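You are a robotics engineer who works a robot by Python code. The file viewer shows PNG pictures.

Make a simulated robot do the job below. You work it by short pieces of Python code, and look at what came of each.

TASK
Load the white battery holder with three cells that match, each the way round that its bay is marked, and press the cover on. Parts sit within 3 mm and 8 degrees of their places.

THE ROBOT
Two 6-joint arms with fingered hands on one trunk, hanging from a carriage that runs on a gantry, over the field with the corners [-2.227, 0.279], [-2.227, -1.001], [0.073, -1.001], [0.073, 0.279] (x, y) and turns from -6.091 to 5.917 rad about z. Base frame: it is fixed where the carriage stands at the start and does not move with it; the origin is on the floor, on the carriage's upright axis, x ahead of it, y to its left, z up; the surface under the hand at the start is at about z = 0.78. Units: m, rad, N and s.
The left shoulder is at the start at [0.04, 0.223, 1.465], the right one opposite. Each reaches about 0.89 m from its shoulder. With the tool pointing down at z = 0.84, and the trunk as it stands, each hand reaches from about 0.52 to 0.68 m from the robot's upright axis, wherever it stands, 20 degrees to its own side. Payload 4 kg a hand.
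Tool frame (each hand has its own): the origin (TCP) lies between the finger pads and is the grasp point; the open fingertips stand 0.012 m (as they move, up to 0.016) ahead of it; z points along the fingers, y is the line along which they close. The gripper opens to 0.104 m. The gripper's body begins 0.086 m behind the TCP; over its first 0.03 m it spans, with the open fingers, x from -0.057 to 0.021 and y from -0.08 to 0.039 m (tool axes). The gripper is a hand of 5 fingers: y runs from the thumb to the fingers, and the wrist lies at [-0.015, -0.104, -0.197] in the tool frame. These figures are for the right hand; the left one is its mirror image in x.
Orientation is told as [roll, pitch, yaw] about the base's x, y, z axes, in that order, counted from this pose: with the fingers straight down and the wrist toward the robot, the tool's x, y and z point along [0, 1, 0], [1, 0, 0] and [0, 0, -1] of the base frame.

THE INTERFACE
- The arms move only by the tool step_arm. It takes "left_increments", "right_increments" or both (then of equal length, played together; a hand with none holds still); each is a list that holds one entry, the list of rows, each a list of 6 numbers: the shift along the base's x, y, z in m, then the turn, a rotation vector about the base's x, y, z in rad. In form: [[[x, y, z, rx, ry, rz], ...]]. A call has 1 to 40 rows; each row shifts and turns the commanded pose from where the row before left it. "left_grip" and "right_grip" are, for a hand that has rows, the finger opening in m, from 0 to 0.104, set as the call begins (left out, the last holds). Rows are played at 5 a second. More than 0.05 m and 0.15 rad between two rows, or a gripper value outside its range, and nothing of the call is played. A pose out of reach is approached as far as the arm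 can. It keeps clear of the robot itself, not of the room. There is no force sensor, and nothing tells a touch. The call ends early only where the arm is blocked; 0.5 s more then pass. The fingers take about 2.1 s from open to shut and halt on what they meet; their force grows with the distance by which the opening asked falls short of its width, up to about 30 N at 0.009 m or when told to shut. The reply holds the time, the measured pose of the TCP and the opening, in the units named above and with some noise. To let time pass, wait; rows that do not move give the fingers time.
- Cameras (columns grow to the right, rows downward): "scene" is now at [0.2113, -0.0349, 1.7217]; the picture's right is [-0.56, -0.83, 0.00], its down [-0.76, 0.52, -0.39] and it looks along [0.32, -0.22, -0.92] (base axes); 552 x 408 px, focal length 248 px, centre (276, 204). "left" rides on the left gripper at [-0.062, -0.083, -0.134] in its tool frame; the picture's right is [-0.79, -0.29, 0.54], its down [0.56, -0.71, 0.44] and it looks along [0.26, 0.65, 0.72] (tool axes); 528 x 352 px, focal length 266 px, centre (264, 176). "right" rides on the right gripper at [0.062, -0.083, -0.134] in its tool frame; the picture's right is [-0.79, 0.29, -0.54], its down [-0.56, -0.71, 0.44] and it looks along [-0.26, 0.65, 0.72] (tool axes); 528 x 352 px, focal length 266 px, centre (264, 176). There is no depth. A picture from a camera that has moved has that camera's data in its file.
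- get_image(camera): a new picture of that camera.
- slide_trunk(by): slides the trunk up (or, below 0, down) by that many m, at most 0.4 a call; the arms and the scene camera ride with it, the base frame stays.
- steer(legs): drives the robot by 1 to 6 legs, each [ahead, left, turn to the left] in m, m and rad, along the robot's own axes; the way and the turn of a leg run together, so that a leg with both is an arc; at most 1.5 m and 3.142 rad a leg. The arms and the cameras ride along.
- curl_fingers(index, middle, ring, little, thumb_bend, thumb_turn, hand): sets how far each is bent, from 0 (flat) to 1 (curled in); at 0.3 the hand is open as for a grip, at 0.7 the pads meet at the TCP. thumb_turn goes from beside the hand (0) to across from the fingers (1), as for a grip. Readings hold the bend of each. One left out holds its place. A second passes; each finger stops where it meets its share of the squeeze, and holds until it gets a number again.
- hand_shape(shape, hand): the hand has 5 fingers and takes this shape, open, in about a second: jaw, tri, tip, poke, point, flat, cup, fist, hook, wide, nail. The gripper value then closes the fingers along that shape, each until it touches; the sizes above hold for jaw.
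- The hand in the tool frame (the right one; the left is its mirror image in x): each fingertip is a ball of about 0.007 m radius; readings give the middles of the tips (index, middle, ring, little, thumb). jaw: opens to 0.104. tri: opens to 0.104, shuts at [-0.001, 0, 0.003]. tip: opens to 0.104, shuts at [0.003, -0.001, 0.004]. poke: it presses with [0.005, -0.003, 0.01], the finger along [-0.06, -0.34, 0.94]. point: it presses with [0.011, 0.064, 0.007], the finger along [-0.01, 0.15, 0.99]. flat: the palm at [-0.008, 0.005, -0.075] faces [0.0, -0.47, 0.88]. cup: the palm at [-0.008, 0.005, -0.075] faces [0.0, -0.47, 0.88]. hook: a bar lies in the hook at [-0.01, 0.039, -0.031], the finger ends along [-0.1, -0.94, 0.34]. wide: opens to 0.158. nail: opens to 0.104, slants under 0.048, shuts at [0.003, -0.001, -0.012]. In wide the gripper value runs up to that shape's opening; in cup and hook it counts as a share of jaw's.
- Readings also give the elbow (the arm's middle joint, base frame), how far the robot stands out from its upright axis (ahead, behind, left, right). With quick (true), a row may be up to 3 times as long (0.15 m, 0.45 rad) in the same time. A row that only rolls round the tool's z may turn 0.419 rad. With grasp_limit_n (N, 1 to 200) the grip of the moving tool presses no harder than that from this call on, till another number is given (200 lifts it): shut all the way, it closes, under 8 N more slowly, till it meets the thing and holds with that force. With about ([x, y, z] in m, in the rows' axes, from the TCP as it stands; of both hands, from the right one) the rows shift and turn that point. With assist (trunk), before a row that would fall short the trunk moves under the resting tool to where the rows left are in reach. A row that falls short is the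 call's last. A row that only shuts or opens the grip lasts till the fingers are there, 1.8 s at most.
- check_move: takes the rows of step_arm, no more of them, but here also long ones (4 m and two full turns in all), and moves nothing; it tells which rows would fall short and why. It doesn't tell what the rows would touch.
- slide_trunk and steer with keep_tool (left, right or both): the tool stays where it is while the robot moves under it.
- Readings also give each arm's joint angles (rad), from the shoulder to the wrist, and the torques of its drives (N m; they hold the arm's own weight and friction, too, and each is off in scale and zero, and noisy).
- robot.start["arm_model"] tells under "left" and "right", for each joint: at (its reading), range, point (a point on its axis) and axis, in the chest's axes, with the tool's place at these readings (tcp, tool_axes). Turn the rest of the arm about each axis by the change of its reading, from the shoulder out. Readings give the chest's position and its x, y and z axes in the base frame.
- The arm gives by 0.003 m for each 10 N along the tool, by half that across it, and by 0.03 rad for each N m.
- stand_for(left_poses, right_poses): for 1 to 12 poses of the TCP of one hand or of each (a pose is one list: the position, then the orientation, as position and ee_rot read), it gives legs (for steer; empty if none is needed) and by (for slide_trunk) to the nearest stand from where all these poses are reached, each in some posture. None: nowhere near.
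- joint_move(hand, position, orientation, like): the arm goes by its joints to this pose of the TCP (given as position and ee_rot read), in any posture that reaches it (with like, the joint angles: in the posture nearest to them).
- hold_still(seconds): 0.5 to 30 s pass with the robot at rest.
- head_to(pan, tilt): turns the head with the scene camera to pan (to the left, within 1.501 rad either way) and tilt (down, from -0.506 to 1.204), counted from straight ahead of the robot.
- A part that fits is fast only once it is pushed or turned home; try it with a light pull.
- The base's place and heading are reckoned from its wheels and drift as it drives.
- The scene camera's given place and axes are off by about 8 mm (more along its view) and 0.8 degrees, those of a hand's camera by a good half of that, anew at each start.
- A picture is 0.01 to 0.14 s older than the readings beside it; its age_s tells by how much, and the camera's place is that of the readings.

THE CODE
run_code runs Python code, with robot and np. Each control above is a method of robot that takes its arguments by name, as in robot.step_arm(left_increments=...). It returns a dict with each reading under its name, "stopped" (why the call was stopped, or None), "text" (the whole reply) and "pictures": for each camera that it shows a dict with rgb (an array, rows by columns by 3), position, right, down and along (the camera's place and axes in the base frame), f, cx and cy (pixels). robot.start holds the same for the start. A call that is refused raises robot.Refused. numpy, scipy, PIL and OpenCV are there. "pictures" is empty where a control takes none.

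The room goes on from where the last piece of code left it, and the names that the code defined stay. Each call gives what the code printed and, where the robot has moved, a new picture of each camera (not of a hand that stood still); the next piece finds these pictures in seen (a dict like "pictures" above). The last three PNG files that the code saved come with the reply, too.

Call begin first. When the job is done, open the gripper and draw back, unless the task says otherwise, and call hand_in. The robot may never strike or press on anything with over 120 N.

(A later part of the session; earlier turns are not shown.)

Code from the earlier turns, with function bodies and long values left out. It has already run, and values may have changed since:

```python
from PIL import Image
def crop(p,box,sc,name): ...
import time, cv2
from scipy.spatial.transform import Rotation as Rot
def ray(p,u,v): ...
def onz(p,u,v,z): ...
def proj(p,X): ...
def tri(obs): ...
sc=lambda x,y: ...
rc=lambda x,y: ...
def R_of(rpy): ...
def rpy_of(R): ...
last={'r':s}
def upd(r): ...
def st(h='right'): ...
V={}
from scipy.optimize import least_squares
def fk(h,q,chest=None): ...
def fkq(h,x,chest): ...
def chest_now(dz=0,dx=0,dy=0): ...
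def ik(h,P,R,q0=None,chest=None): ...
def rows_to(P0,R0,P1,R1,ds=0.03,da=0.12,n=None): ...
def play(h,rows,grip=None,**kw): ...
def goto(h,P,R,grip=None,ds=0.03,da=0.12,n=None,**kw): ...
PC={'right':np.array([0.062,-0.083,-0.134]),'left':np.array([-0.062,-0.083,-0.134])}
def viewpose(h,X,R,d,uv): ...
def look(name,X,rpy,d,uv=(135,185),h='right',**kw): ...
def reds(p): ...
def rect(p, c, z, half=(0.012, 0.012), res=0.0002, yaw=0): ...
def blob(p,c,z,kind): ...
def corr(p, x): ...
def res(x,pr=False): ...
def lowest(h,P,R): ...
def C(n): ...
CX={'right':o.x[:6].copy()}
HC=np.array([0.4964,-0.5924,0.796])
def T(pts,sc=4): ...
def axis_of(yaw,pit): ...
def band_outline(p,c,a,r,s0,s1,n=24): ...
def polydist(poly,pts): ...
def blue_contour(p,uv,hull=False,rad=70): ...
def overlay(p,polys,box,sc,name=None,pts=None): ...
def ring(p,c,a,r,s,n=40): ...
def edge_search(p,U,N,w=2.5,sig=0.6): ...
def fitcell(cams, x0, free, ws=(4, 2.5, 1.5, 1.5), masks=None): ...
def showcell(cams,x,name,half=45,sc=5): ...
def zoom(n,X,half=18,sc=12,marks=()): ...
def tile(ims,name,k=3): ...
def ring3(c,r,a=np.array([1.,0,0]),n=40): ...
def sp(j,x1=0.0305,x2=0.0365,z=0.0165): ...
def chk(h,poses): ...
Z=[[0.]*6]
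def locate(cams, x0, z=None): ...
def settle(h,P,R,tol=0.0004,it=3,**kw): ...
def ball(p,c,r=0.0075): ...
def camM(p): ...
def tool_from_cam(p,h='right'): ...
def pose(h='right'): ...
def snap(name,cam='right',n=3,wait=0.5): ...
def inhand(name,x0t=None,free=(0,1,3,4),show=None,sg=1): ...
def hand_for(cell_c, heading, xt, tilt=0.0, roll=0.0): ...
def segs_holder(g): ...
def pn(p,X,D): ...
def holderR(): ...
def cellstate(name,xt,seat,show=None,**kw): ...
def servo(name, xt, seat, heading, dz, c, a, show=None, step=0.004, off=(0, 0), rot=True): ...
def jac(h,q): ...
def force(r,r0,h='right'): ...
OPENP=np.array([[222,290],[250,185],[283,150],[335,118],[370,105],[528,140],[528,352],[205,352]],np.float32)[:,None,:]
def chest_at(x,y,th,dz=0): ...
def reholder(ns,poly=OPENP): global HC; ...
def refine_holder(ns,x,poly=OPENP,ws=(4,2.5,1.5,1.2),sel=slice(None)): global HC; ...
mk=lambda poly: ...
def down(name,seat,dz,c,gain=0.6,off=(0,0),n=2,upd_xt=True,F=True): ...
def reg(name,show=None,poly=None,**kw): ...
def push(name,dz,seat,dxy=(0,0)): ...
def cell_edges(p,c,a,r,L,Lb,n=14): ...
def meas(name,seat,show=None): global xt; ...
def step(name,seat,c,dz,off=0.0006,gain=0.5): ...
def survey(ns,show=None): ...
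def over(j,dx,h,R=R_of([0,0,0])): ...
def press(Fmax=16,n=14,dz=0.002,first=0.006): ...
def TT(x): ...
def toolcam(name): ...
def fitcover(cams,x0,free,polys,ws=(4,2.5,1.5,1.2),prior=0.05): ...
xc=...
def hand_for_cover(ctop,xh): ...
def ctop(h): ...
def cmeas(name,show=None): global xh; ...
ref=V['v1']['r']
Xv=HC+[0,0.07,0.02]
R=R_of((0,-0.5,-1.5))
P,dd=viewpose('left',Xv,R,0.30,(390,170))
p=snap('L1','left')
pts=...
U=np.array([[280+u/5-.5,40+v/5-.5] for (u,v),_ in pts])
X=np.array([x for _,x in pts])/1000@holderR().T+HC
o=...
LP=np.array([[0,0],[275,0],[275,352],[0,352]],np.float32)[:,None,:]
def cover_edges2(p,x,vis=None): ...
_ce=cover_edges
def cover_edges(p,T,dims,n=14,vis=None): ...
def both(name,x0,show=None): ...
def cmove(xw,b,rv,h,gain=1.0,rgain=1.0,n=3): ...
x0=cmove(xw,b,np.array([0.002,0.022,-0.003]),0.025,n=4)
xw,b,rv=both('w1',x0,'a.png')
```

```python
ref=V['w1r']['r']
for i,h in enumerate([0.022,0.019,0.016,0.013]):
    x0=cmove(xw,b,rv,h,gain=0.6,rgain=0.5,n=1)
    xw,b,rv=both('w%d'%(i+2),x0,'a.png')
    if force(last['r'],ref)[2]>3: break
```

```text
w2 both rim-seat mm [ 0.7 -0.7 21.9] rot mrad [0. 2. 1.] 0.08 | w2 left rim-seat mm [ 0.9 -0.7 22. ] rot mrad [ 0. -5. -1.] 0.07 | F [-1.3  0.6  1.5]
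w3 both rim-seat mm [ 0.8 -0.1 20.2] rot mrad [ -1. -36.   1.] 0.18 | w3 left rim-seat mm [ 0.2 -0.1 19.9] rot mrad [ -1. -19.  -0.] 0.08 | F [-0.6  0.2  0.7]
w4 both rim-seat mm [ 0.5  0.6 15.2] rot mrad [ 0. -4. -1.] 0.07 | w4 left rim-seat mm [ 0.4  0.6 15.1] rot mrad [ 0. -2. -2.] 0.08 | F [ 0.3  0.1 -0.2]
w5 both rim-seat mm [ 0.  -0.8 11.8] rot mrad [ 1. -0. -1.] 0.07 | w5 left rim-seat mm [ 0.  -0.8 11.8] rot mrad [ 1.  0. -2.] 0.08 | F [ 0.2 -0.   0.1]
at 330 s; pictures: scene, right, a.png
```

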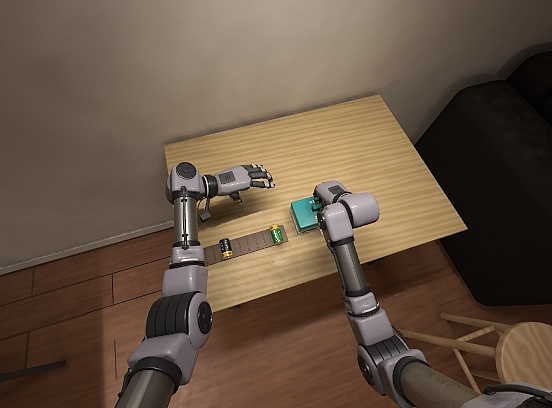

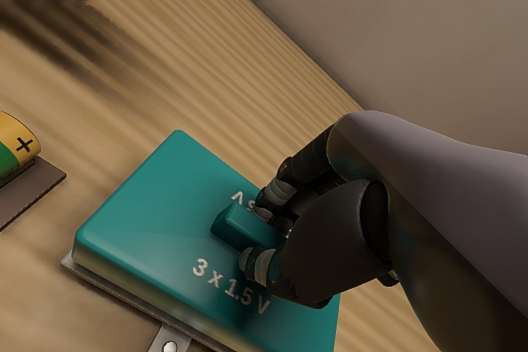

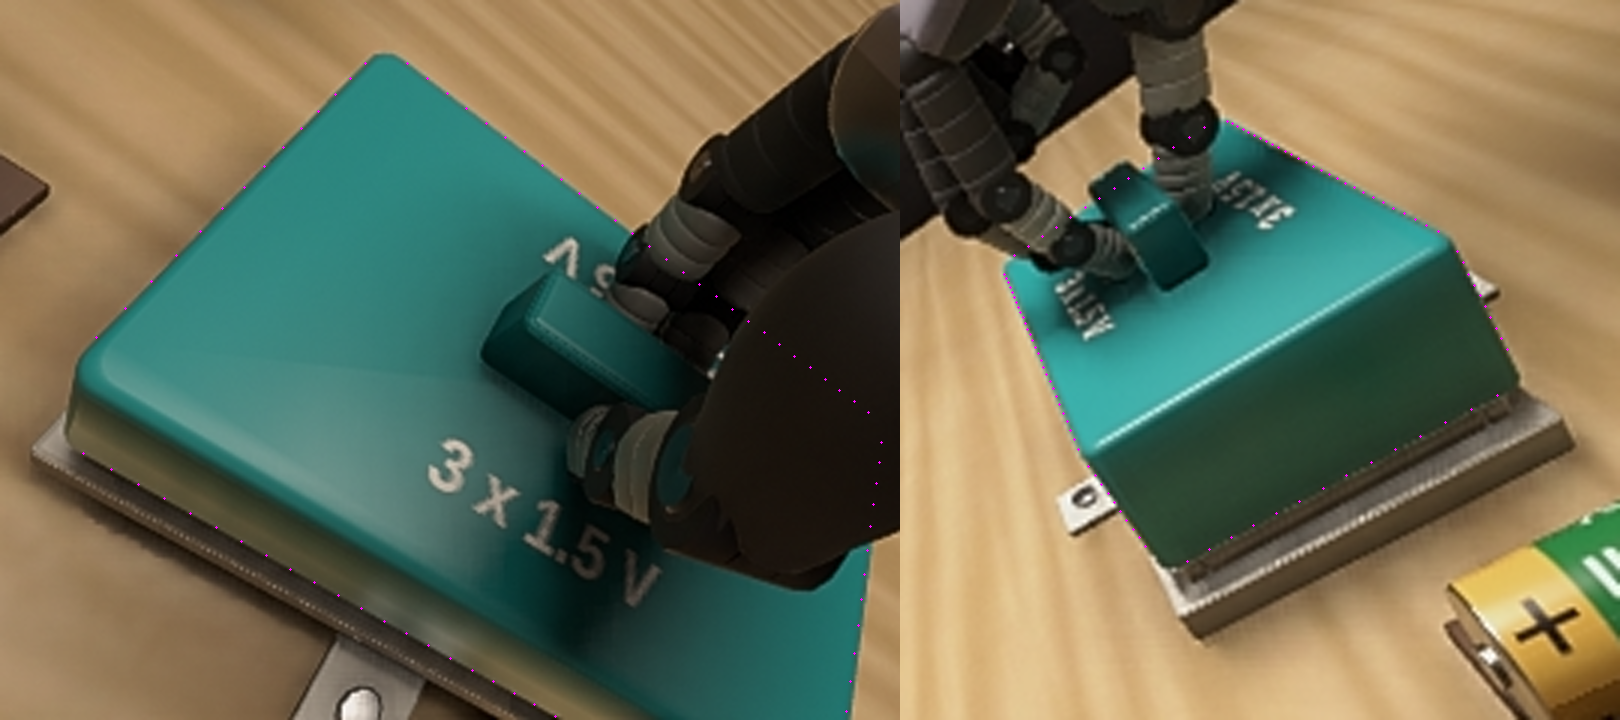

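```python
for i in range(9):
    play('right',[[0,0.0003 if i==0 else 0,-0.0025,0,0,0]])
    x0=xw.copy();x0[2]-=0.0012
    xw,b,rv=both('x%d'%i,x0,'a.png')
    if force(last['r'],ref)[2]>16: break
print(last['r']['right_finger_gap'],pose()[0])
```

```text
x0 both rim-seat mm [ 0.7 -0.1  9.9] rot mrad [ -5. -23.  -2.] 0.18 | x0 left rim-seat mm [-0.4 -0.1  9.3] rot mrad [-4. 11. -2.] 0.17 | F [ 0.5 -0.3 -0.5]
x1 both rim-seat mm [ 0.6 -0.4  7.7] rot mrad [ -3. -23.  -2.] 0.14 | x1 left rim-seat mm [-1.  -0.4  6.7] rot mrad [-3. 34. -2.] 0.12 | F [-0.1  0.6  0.5]
x2 both rim-seat mm [ 0.4 -1.1  4.9] rot mrad [ -5. -13.  -2.] 0.11 | x2 left rim-seat mm [ 0.  -1.1  4.7] rot mrad [-5. -2. -1.] 0.1 | F [0.1 0.2 0.6]
x3 both rim-seat mm [-0.4 -0.9  2.3] rot mrad [-5. 14. -2.] 0.13 | x3 left rim-seat mm [-0.2 -0.9  2.3] rot mrad [-5. 12. -2.] 0.09 | F [ 0.1 -0.4  5.1]
x4 both rim-seat mm [ 0.1 -0.7  2.3] rot mrad [-3. 15. -1.] 0.09 | x4 left rim-seat mm [ 0.2 -0.7  2.3] rot mrad [-3. 13. -2.] 0.08 | F [-2.3  0.4 10.6]
x5 both rim-seat mm [ 0.9 -0.   2.9] rot mrad [-2. -9. -1.] 0.1 | x5 left rim-seat mm [ 0.4 -0.   2.6] rot mrad [-2.  6. -2.] 0.06 | F [-4.2  0.2 17.6]
0.0106 [ 0.4974 -0.5914  0.8501]
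at 337 s; pictures: scene, right, a.png
```

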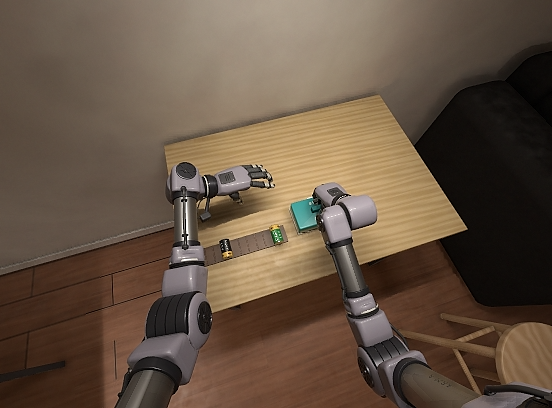

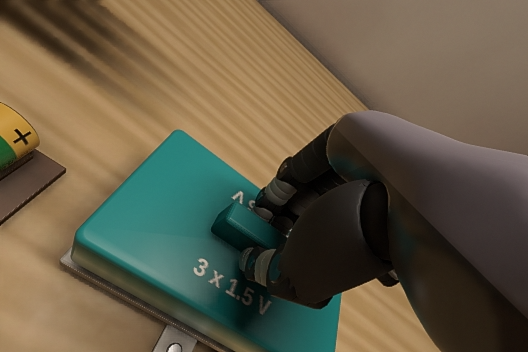

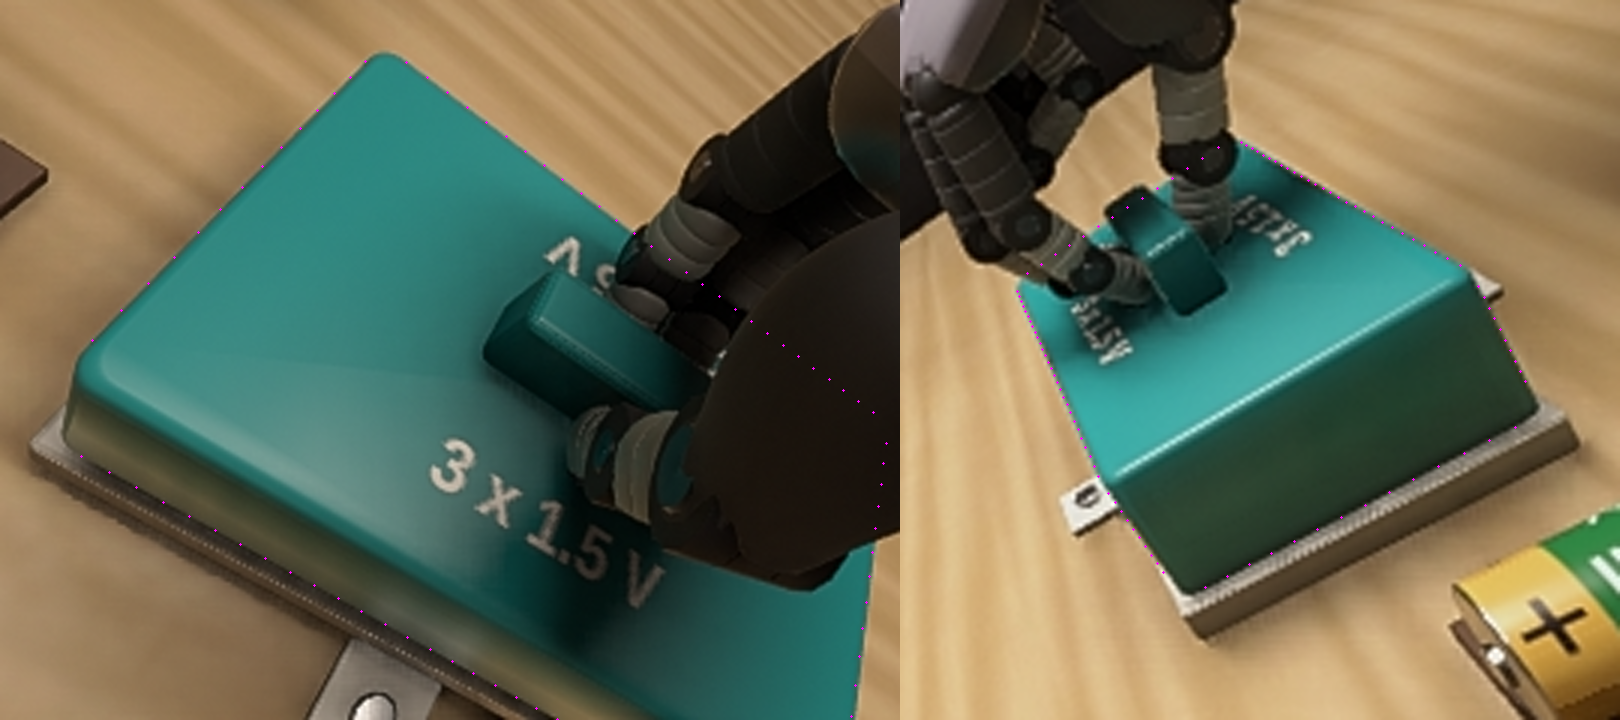

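```python
for i in range(6):
    play('right',[[0.0004,0,-0.002,0,0,0]])
    xw,b,rv=both('y%d'%i,xw,'a.png');print('    gap',last['r']['right_finger_gap'],pose()[0])
    if force(last['r'],ref)[2]>36 or b[2]<0.0008: break
```

```text
y0 both rim-seat mm [ 1.  -0.2  3.1] rot mrad [-7. -9. -1.] 0.11 | y0 left rim-seat mm [ 0.5 -0.2  2.9] rot mrad [-7.  4. -1.] 0.07 | F [-6.9  1.2 21.2]
    gap 0.0108 [ 0.4978 -0.5914  0.8497]
y1 both rim-seat mm [ 0.5 -1.   2.5] rot mrad [-10.   1.  -1.] 0.11 | y1 left rim-seat mm [ 0.3 -1.   2.6] rot mrad [-9.  7. -1.] 0.07 | F [-9.5  2.  26.2]
    gap 0.0128 [ 0.498  -0.592   0.8477]
y2 both rim-seat mm [ 0.5 -1.   2.4] rot mrad [-8.  0. -1.] 0.15 | y2 left rim-seat mm [ 0.4 -1.   2.6] rot mrad [-8.  5. -1.] 0.09 | F [-10.6   2.   27.6]
    gap 0.0128 [ 0.4982 -0.592   0.8475]
y3 both rim-seat mm [-2.1 -1.1  3.3] rot mrad [-9. -7. -1.] 0.13 | y3 left rim-seat mm [-2.4 -1.1  3. ] rot mrad [-9.  4. -2.] 0.1 | F [-13.    2.5  32.8]
    gap 0.0135 [ 0.4984 -0.592   0.8473]
y4 both rim-seat mm [-2.2  0.5  3.4] rot mrad [-1.  0. -3.] 0.09 | y4 left rim-seat mm [-2.3  0.5  3.3] rot mrad [-1.  4. -3.] 0.08 | F [-14.8   2.8  36. ]
    gap 0.0137 [ 0.4985 -0.5907  0.8479]
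at 342 s; pictures: scene, right, a.png
```

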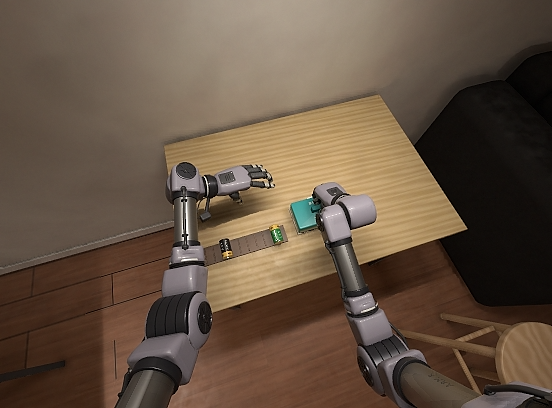

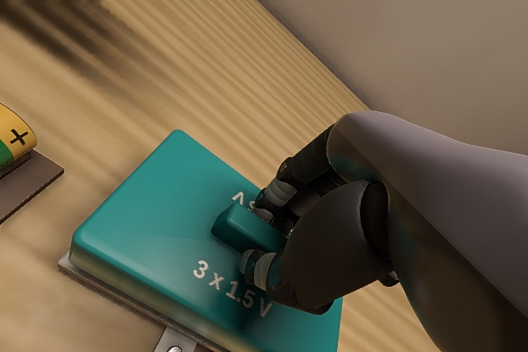

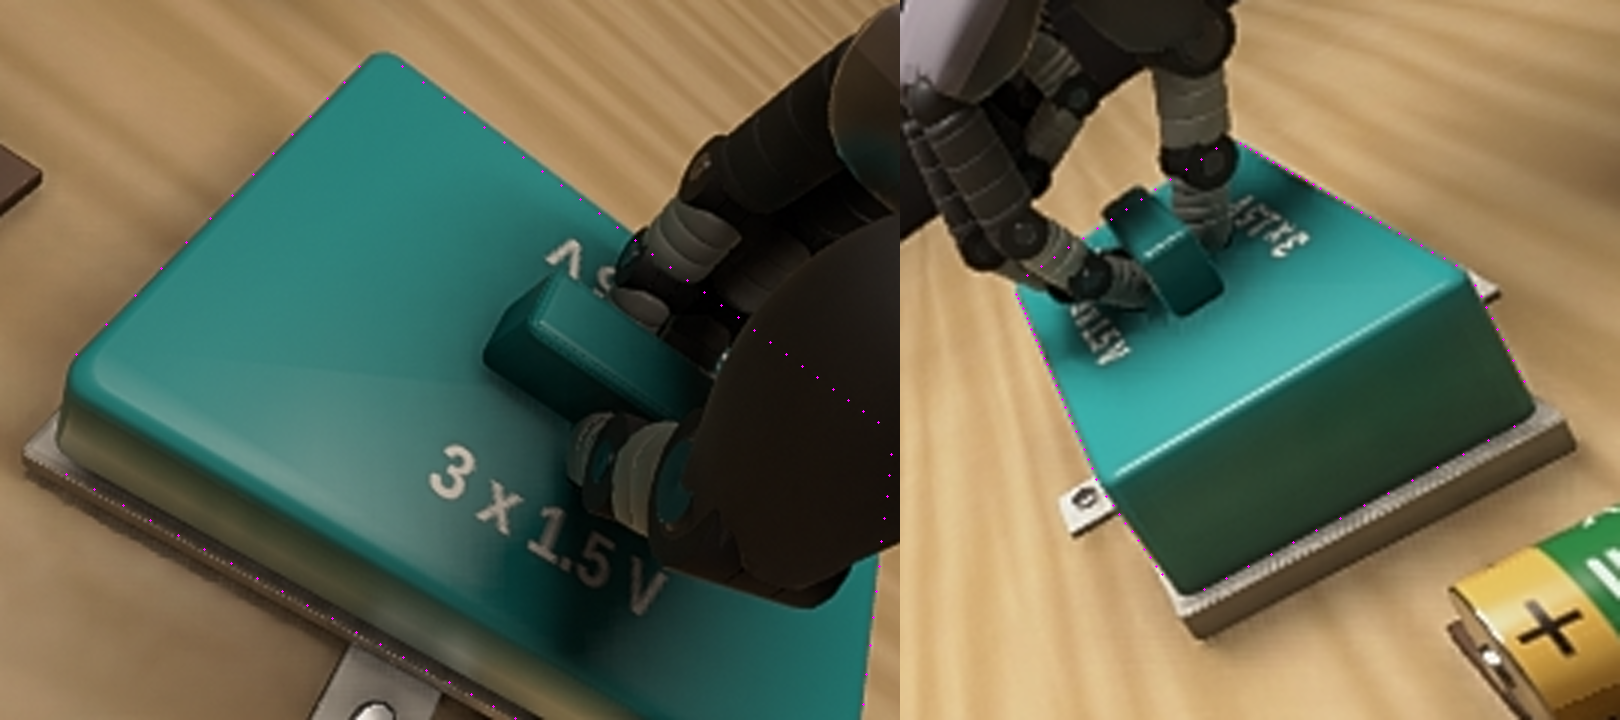

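```python
play('right',[[-0.0005,0,0.0025,0,0,0]]*4)
r=upd(robot.hold_still(seconds=0.5));print(force(r,ref).round(1),pose()[0])
for i in range(8):
    play('right',[[0,0,0.0015,0,0,0]])
    xw,b,rv=both('z%d'%i,xw,None);print('    gap',last['r']['right_finger_gap'],pose()[0])
    if force(last['r'],ref)[2]<-3.0 or b[2]>0.0045: break
tile([overlay(V[n],[],np.array([345,140,470,230]),7) for n in ['y4l','z%dl'%i]],'a.png',2)
```

```text
[-2.5 -0.1 12.7] [ 0.4975 -0.5916  0.8482]
z0 both rim-seat mm [-2.1  0.6  3.7] rot mrad [-4. -4. -2.] 0.08 | z0 left rim-seat mm [-2.4  0.6  3.5] rot mrad [-4.  2. -3.] 0.08 | F [-1.7 -0.2 11.1]
    gap 0.0111 [ 0.4971 -0.5904  0.8502]
z1 both rim-seat mm [-2.   0.6  3.7] rot mrad [-3. -5. -2.] 0.08 | z1 left rim-seat mm [-2.4  0.6  3.6] rot mrad [-3.  5. -3.] 0.1 | F [-1.  -2.1  7. ]
    gap 0.0108 [ 0.497  -0.5903  0.8505]
z2 both rim-seat mm [-1.1  0.8  2.6] rot mrad [ 3.  5. -2.] 0.17 | z2 left rim-seat mm [-1.   0.8  2.6] rot mrad [ 3.  4. -3.] 0.07 | F [ 1.6 -2.3  3. ]
    gap 0.011 [ 0.4976 -0.5904  0.8493]
z3 both rim-seat mm [-1.2  0.7  2.7] rot mrad [ 2.  5. -2.] 0.14 | z3 left rim-seat mm [-1.   0.7  2.7] rot mrad [ 2.  1. -4.] 0.08 | F [ 3.1 -3.3 -1.2]
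    gap 0.0112 [ 0.4976 -0.5903  0.8494]
z4 both rim-seat mm [-1.2  0.7  2.7] rot mrad [ 3.  5. -3.] 0.17 | z4 left rim-seat mm [-1.   0.7  2.6] rot mrad [ 3.  3. -4.] 0.08 | F [ 4.4 -1.6 -3.6]
    gap 0.0112 [ 0.4975 -0.5904  0.8495]
at 348 s; pictures: scene, a.png
```

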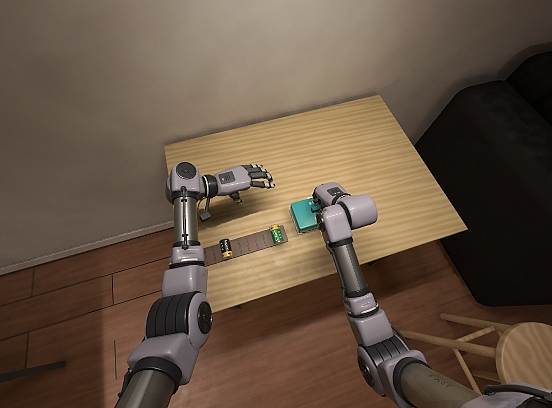

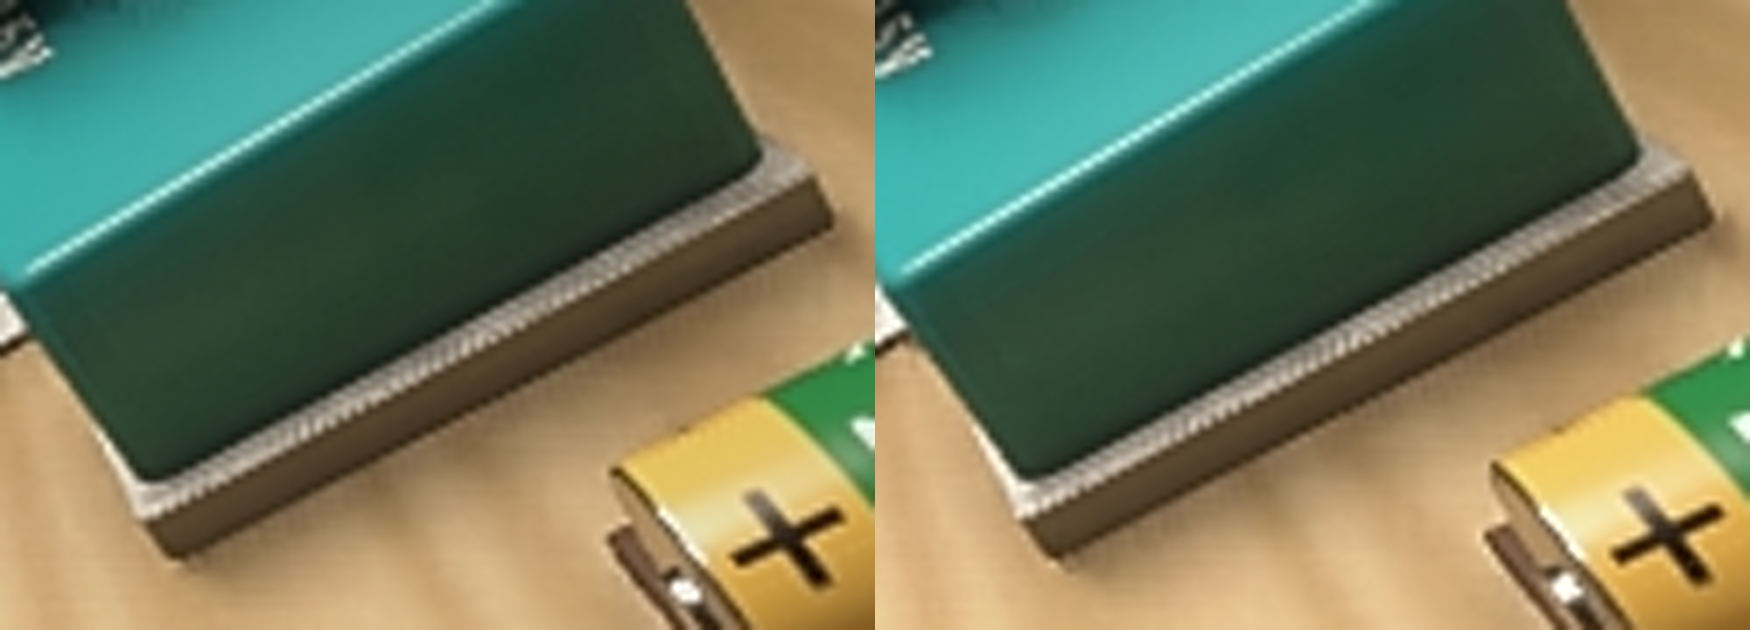

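```python
play('right',[[0.0012,-0.0004,0.0,0,0,0]])
xw,b,rv=both('z8',xw,None)
def diff(a,b_):
    A=cv2.cvtColor(V[a]['rgb'],cv2.COLOR_RGB2GRAY).astype(np.float32);B=cv2.cvtColor(V[b_]['rgb'],cv2.COLOR_RGB2GRAY).astype(np.float32)
    out=[]
    for (u0,v0,u1,v1) in [(335,125,425,185),(425,165,500,225)]:
        W=np.eye(2,3,dtype=np.float32);cc,W=cv2.findTransformECC(A[v0:v1,u0:u1],B[v0:v1,u0:u1],W,cv2.MOTION_TRANSLATION);out.append(W[:,2])
    return out[0]-out[1]
print('cover shift against the table, px',diff('y4l','z8l'),diff('x3l','y4l'),diff('x2l','x3l'))
play('right',[[0,0,-0.002,0,0,0]]*4);r=upd(robot.hold_still(seconds=0.5));print(force(r,ref).round(1))
play('right',[[0,0,0.002,0,0,0]]*2);r=upd(robot.hold_still(seconds=0.5));print(force(r,ref).round(1))
r=play('right',Z,grip=0.04);r=upd(robot.hold_still(seconds=0.5));print(r['right_finger_gap'],force(r,ref).round(1))
play('right',[[0,0,0.008,0,0,0]]*4+[[0,0,0.02,0,0,0]]*2)
snap('f0l','left');print(diff('y4l','f0l'))
```

```text
z8 both rim-seat mm [-1.6  0.   3.5] rot mrad [-2.  4. -3.] 0.1 | z8 left rim-seat mm [-1.7  0.   3.4] rot mrad [-2.  5. -3.] 0.08 | F [ 2.4 -2.7 -2.9]
cover shift against the table, px [ 0.1997 -0.1125] [-0.3843  0.027 ] [0.6327 2.0304]
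[-2.8  2.8 11.7]
[-0.4  3.1  4.4]
0.0405 [-0.4  0.1  1.7]
[ 1.2389 -0.4265]
at 356 s; pictures: scene, right
```

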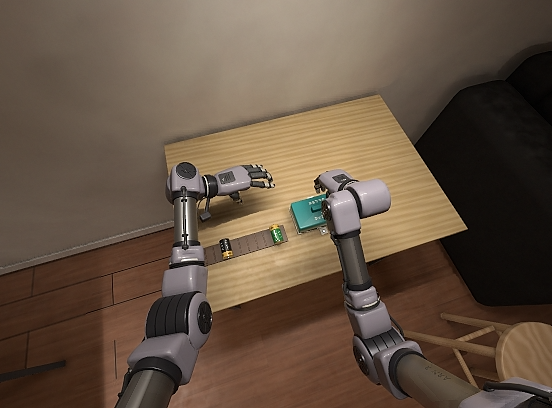

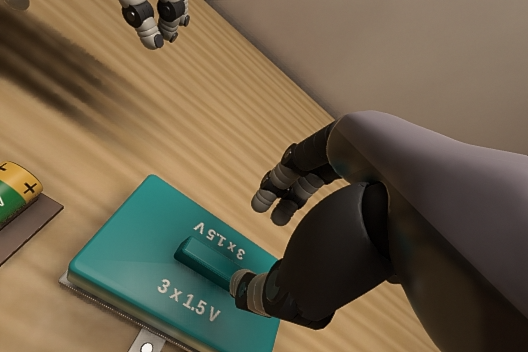

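```python
tile([overlay(V[n],[],np.array([315,90,470,230]),5) for n in ['y4l','f0l']],'b.png',2)
goto('left',[0.585,-0.28,0.96],R_of([0,-0.45,-1.45]))
goto('left',[0.55,-0.12,0.98],R_of([0,-0.2,-0.6]))
goto('left',[0.56,0.07,0.98],R_of([0,0,0]))
for rpy,d in [((0,-0.55,-0.15),0.30),((0,-0.75,0.3),0.28),((0,-0.8,0.5),0.28),((0,-0.75,0.7),0.28)]:
    R=R_of(rpy);P,dd=viewpose('right',HC+[-0.02,0,0.01],R,d,(140,170));print(rpy,P,dd,lowest('right',P,R),P+R@PC['right'],P+R@[-.015,-.104,-.197])
    chk('right',[([0.46,-0.70,0.93],R_of([0,-0.2,0.3])),(P,R)])
```

```text
goto err mm [ 1.1 -0.9 -1.4] mrad [1. 6. 0.]
goto err mm [ 1.5 -0.7 -1.1] mrad [ 2. -0. -3.]
goto err mm [-2.1 -2.2 -1.1] mrad [ 2.  1. -3.]
(0, -0.55, -0.15) [ 0.3447 -0.6687  0.8828] [ 0.8722 -0.0208 -0.4917] [ 0.3224 -0.6658  0.8574] [ 0.2147 -0.5864  0.9536] [ 0.153  -0.6549  0.9964]
every row is in reach
right fingertips at the last pose, as now bent (base frame): [[0.372, -0.663, 0.893], [0.369, -0.681, 0.893], [0.307, -0.687, 0.927], [0.299, -0.702, 0.93], [0.324, -0.664, 0.865]]
(0, -0.75, 0.3) [ 0.3961 -0.7146  0.8514] [ 0.8713  0.3845 -0.31  ] [ 0.3784 -0.7204  0.8219] [ 0.2325 -0.7003  0.8929] [ 0.1995 -0.7911  0.9247]
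right hand would fall short: row 2 (row 2: the arm can't take that pose from this posture; short by 0.021 m and 0.122 rad; another posture of the arm reaches the last pose; with assist the robot looks for a place from which the rows are in reach)
right fingertips at the last pose, as now bent (base frame): [[0.417, -0.699, 0.867], [0.422, -0.716, 0.867], [0.364, -0.75, 0.887], [0.363, -0.768, 0.89], [0.38, -0.718, 0.83]]
(0, -0.8, 0.5) [ 0.42   -0.7291  0.8457] [ 0.7901  0.5567 -0.2623] [ 0.4049 -0.7379  0.8153] [ 0.2552 -0.7485  0.8796] [ 0.2396 -0.8448  0.9084]
right hand would fall short: row 2 (row 2: the arm can't take that pose from this posture; short by 0.036 m and 0.227 rad; another posture of the arm reaches the last pose; with assist the robot looks for a place from which the rows are in reach)
right fingertips at the last pose, as now bent (base frame): [[0.437, -0.71, 0.862], [0.445, -0.726, 0.862], [0.394, -0.772, 0.88], [0.396, -0.789, 0.882], [0.406, -0.736, 0.823]]
(0, -0.75, 0.7) [ 0.4499 -0.7362  0.8514] [ 0.6528  0.6934 -0.31  ] [ 0.4359 -0.7485  0.8219] [ 0.2936 -0.7868  0.8929] [ 0.2986 -0.8832  0.9247]
every row is in reach
right fingertips at the last pose, as now bent (base frame): [[0.463, -0.714, 0.867], [0.475, -0.728, 0.867], [0.435, -0.782, 0.887], [0.44, -0.799, 0.89], [0.437, -0.746, 0.83]]
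at 361 s; pictures: scene, left, b.png
```

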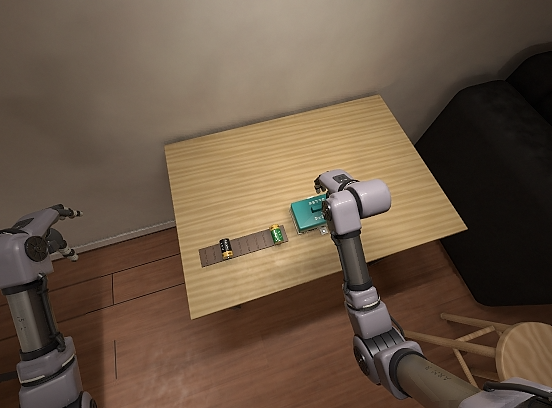

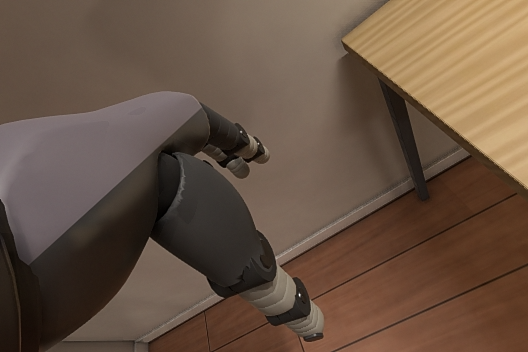

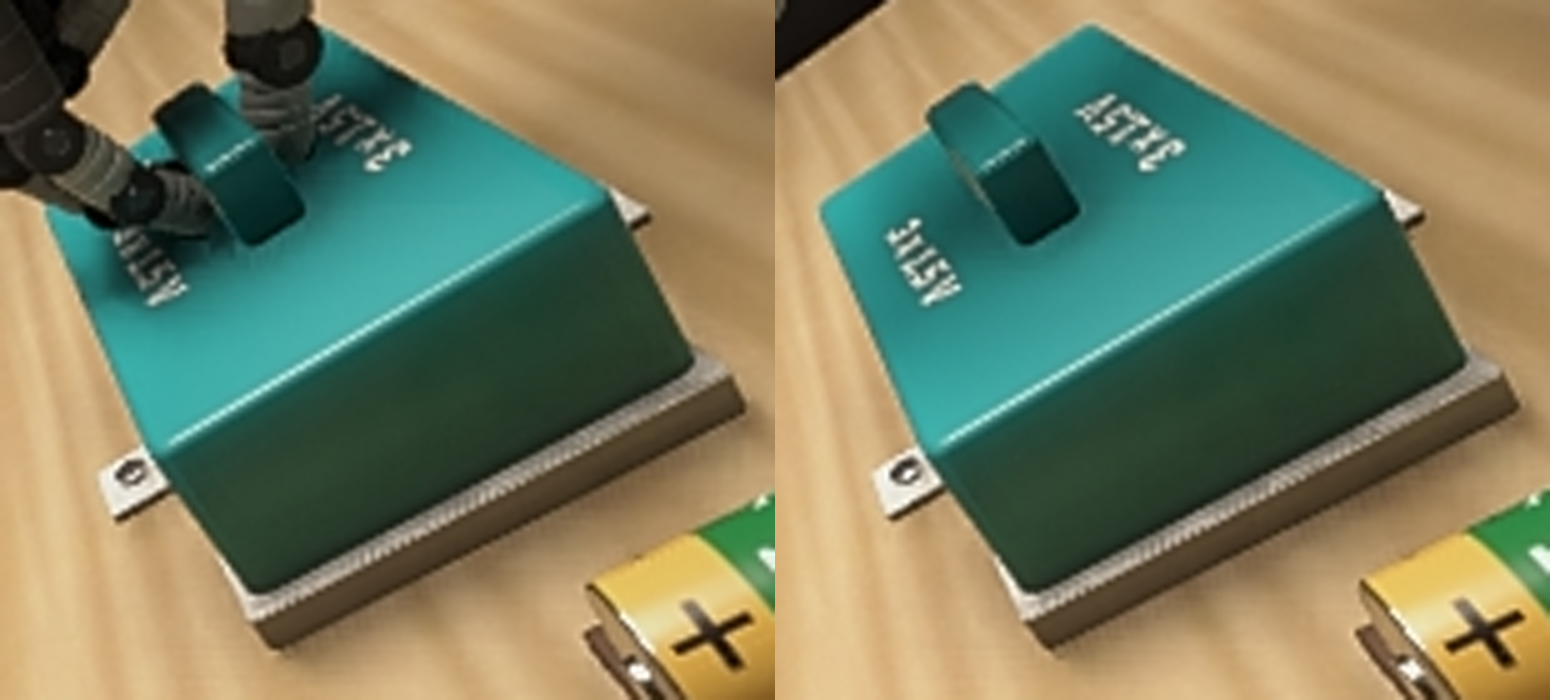

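```python
goto('right',[0.46,-0.72,0.93],R_of([0,-0.2,0.3]))
look('f1',HC+[-0.02,0,0.01],(0,-0.75,0.7),0.29,(140,170),ds=0.015)
crop(V['f1'],(20,80,260,270),6,'a.png')
```

```text
goto err mm [ 1.3  0.5 -1.4] mrad [-3. -0.  4.]
goto err mm [-2.8 -1.4  0.2] mrad [6. 3. 3.]
f1 [0. 0. 0.] [ 0.4434 -0.7432  0.8545]
at 366 s; pictures: scene, right, a.png
```

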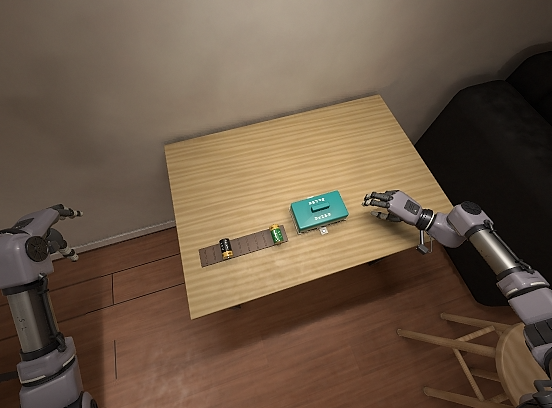

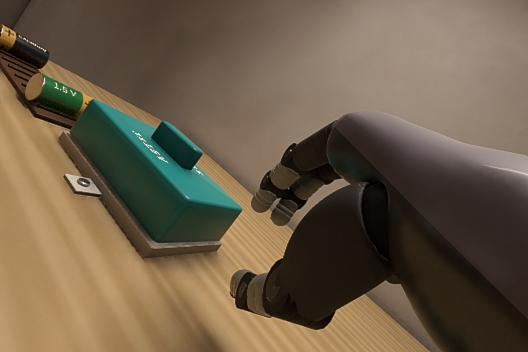

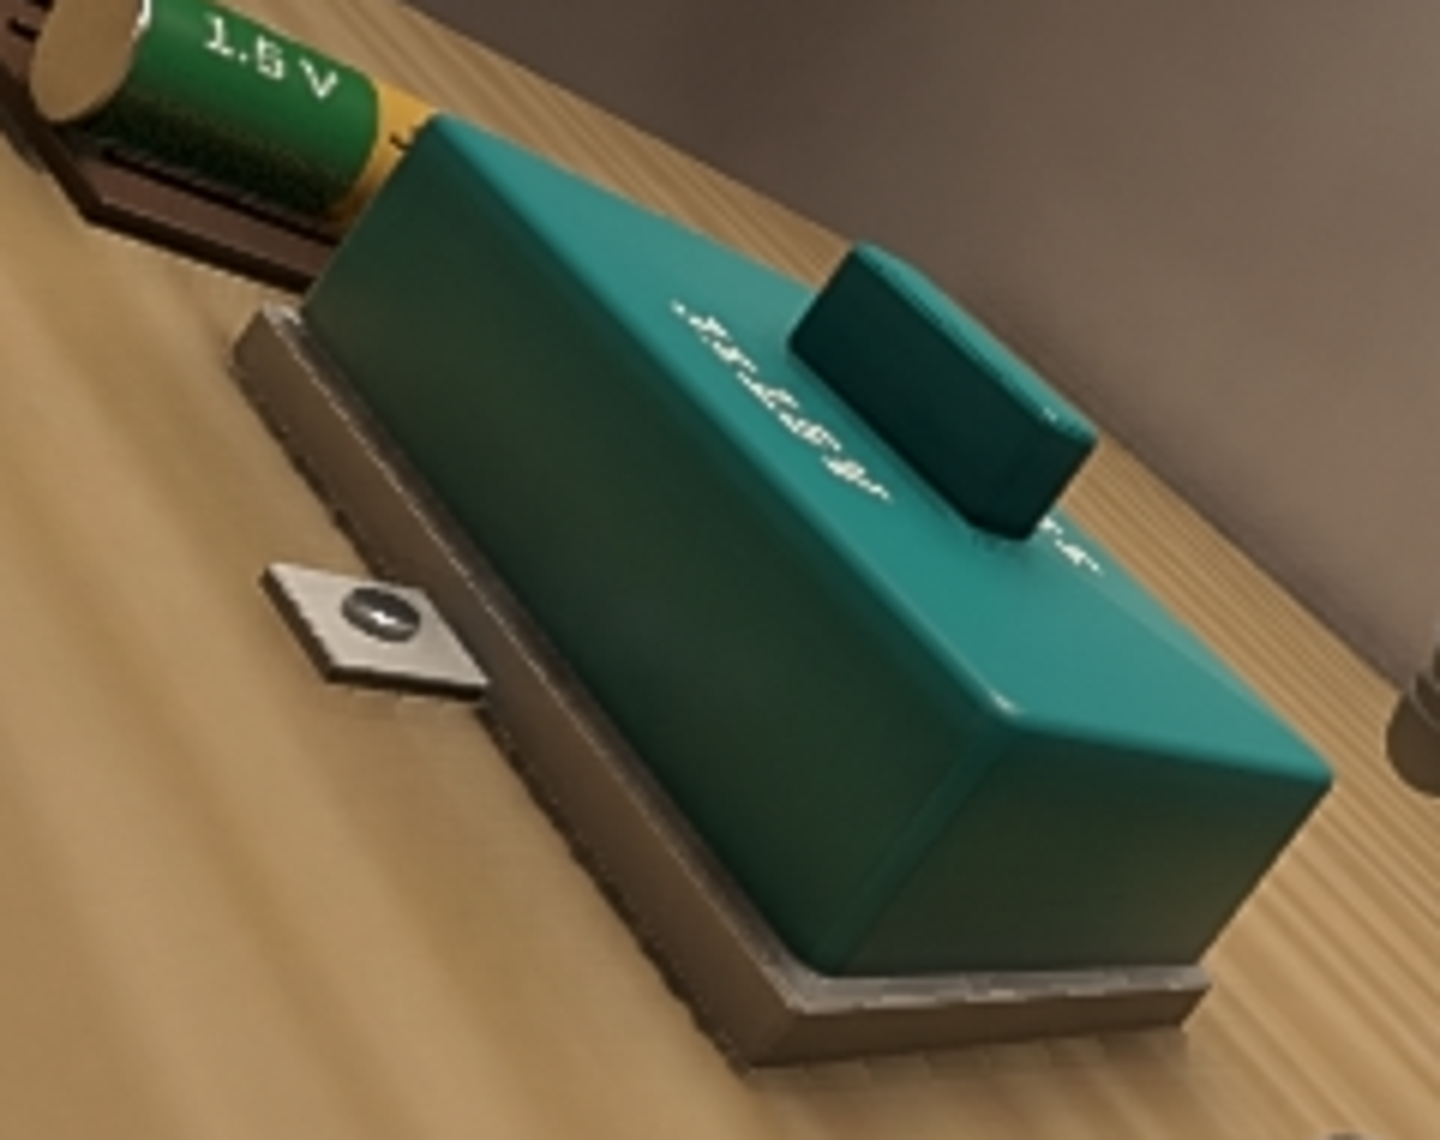

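```python
goto('right',[0.46,-0.73,0.93],R_of([0,-0.3,0.4]),ds=0.02)
Rg=R_of([0,0,0.001]);Pg=np.r_[HC[0],HC[1]+0.001,0.8508]
goto('right',Pg+[0,0,0.06],Rg,grip=0.045)
goto('right',Pg+[0,0,0.02],Rg,ds=0.012)
goto('right',Pg,Rg,ds=0.005)
p=snap('pt0');x,e,n_=fitcover([toolcam('pt0')],np.r_[0,-0.001,-0.015,0,0,0,xc[6:]],[0,1,2,5],[OPENP]);print(x[:6],e)
```

```text
goto err mm [-0.2  0.   2.4] mrad [-1. -1. -3.]
goto err mm [ 0.6  2.2 -0.2] mrad [-4.  0.  4.]
goto err mm [-0.1 -0.1 -0.2] mrad [-2.  0. -6.]
goto err mm [-1.1 -0.7 -0.5] mrad [-2. -1.  2.]
[ 0.0004 -0.0023 -0.0162  0.      0.      0.0041] 0.06377799198422648
at 372 s; pictures: scene, right
```

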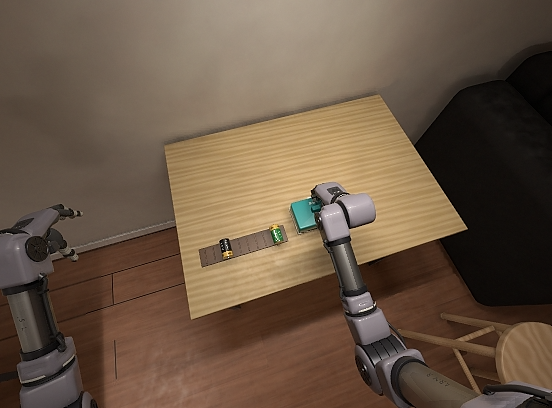

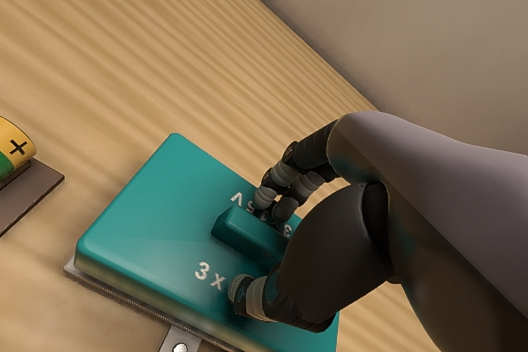

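```python
def tq(n=3):
    rs=[upd(robot.hold_still(seconds=0.5)) for i in range(n)];r=dict(rs[-1]);r['right_joint torques']=np.mean([q['right_joint torques'] for q in rs],0);return r
play('right',[[0,-0.001,-0.001,0,0,0]])
ref=tq()
r=play('right',Z,grip=0.026);r=play('right',Z,grip=0.0,grasp_limit_n=20);r=tq(2);F=force(r,ref);print(F.round(1),r['right_finger_gap'])
def strip(a,b_,box):
    u0,v0,u1,v1=box;A=cv2.cvtColor(V[a]['rgb'],cv2.COLOR_RGB2GRAY).astype(np.float32);B=cv2.cvtColor(V[b_]['rgb'],cv2.COLOR_RGB2GRAY).astype(np.float32)
    W=np.eye(2,3,dtype=np.float32);cc,W=cv2.findTransformECC(A[v0:v1,u0:u1],B[v0:v1,u0:u1],W,cv2.MOTION_TRANSLATION);return W[:,2]
snap('pa',wait=0)
for i in range(7):
    d=np.r_[np.clip(F[:2]*0.00018,-0.001,0.001),0.001 if F[2]>-4.5 else 0]
    play('right',[list(map(float,[*d,0,0,0]))]);r=tq(2);F=force(r,ref);p=snap('pb%d'%i,wait=0)
    print((d*1000).round(1),'F',F.round(1),'z',round(p['P'][2],4),r['right_position'][2],'table px',strip('pa','pb%d'%i,(0,120,60,230)).round(2),'cover px',strip('pa','pb%d'%i,(150,120,235,300)).round(2))
    if (F[2]<-4.5 and np.linalg.norm(F[:2])<1.5) or p['P'][2]>V['pa']['P'][2]+0.004: break
```

```text
[ 0.5  0.7 -0.7] 0.0102
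[0.1 0.1 1. ] F [ 2.3 -0.7 -7. ] z 0.8503 0.8499 table px [0.26 0.21] cover px [-0.08  0.07]
[ 0.4 -0.1  0. ] F [ 2.4 -0.5 -7.2] z 0.8503 0.8499 table px [0.26 0.24] cover px [-0.06  0.09]
[ 0.4 -0.1  0. ] F [  2.4  -0.9 -10.9] z 0.85 0.8502 table px [-0.01  0.3 ] cover px [-0.62  0.24]
[ 0.4 -0.2  0. ] F [  2.5  -0.9 -11.4] z 0.85 0.8502 table px [0.   0.33] cover px [-0.62  0.26]
[ 0.5 -0.2  0. ] F [-0.4  0.6 -8.3] z 0.8499 0.8502 table px [-0.66  0.55] cover px [-0.99  0.63]
at 385 s; pictures: scene, right
```

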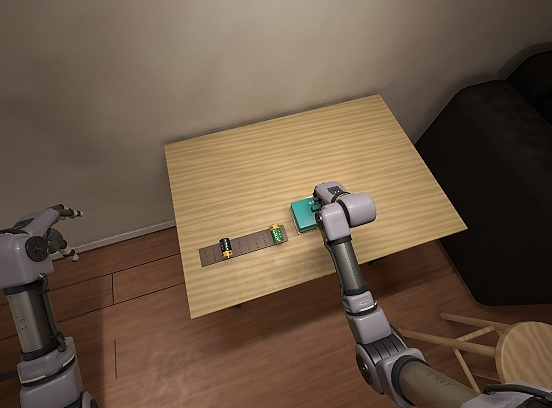

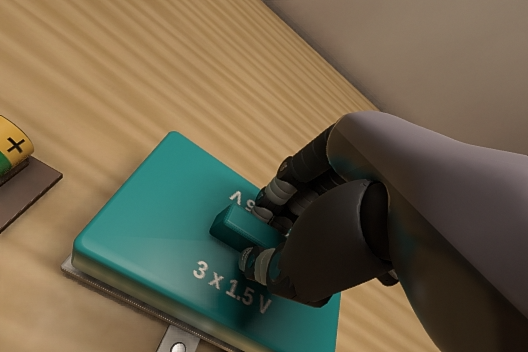

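```python
play('right',[[0,0,-0.002,0,0,0]]*3);r=tq(1);F=force(r,ref);print(F.round(1))
tot=0
while F[2]<22 and tot<6:
    play('right',[[0,0,-0.002,0,0,0]]);r=tq(1);F=force(r,ref);tot+=1;print(F.round(1),pose()[0][2])
for i in range(8):
    play('right',[[0,0,0.002,0,0,0]]);r=tq(1);F=force(r,ref);print('up',F.round(1))
    if F[2]<7: break
r=play('right',Z,grip=0.045);r=upd(robot.hold_still(seconds=0.5));print(r['right_finger_gap'])
play('right',[[0,0,0.008,0,0,0]]*4+[[0,0,0.02,0,0,0]]*2)
goto('right',[0.46,-0.72,0.93],R_of([0,-0.2,0.3]))
look('f2',HC+[-0.02,0,0.01],(0,-0.75,0.7),0.29,(140,170),ds=0.015)
tile([overlay(V[n],[],np.array([45,85,255,270]),4) for n in ['f1','f2']],'a.png',2)
goto('right',[0.44,-0.76,0.94],R_of([0,-0.3,0.4]),ds=0.02)
goto('right',[0.42,-0.80,1.0],R_of([0,0,0.0]),grip=0.104)
upd(robot.hold_still(seconds=2));st()
crop(snap('fs','scene'),(170,160,400,290),6,'b.png')
```

```text
[-6.8 -1.   7.2]
[-7.8 -1.3 11.1] 0.8505466401565562
[-11.5   0.5  17.9] 0.8495998146504244
[-13.6   2.2  23.3] 0.849349730764169
up [-11.5   1.6  18.1]
up [-9.7  2.  12.7]
up [-6.3  1.1  5.7]
0.0376
goto err mm [-3.2 -3.7  1.2] mrad [ 2. -1. -3.]
goto err mm [ 0.3  3.4 -1.6] mrad [1. 6. 7.]
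f2 [0. 0. 0.] [ 0.4434 -0.7432  0.8545]
goto err mm [ 2.7 -0.3  0.8] mrad [-5. -1. -1.]
goto err mm [-16.1 -29.4  48.8] mrad [ -45.  225. -305.]
right pos [0.4353, -0.7701, 0.9509] rot [0.011, -0.23, 0.305] gap 0.1026 q [-0.728, 1.368, 0.0, 1.965, 0.239, -0.166, 0.946] t 406.0
at 406 s; pictures: scene, right, a.png, b.png
```

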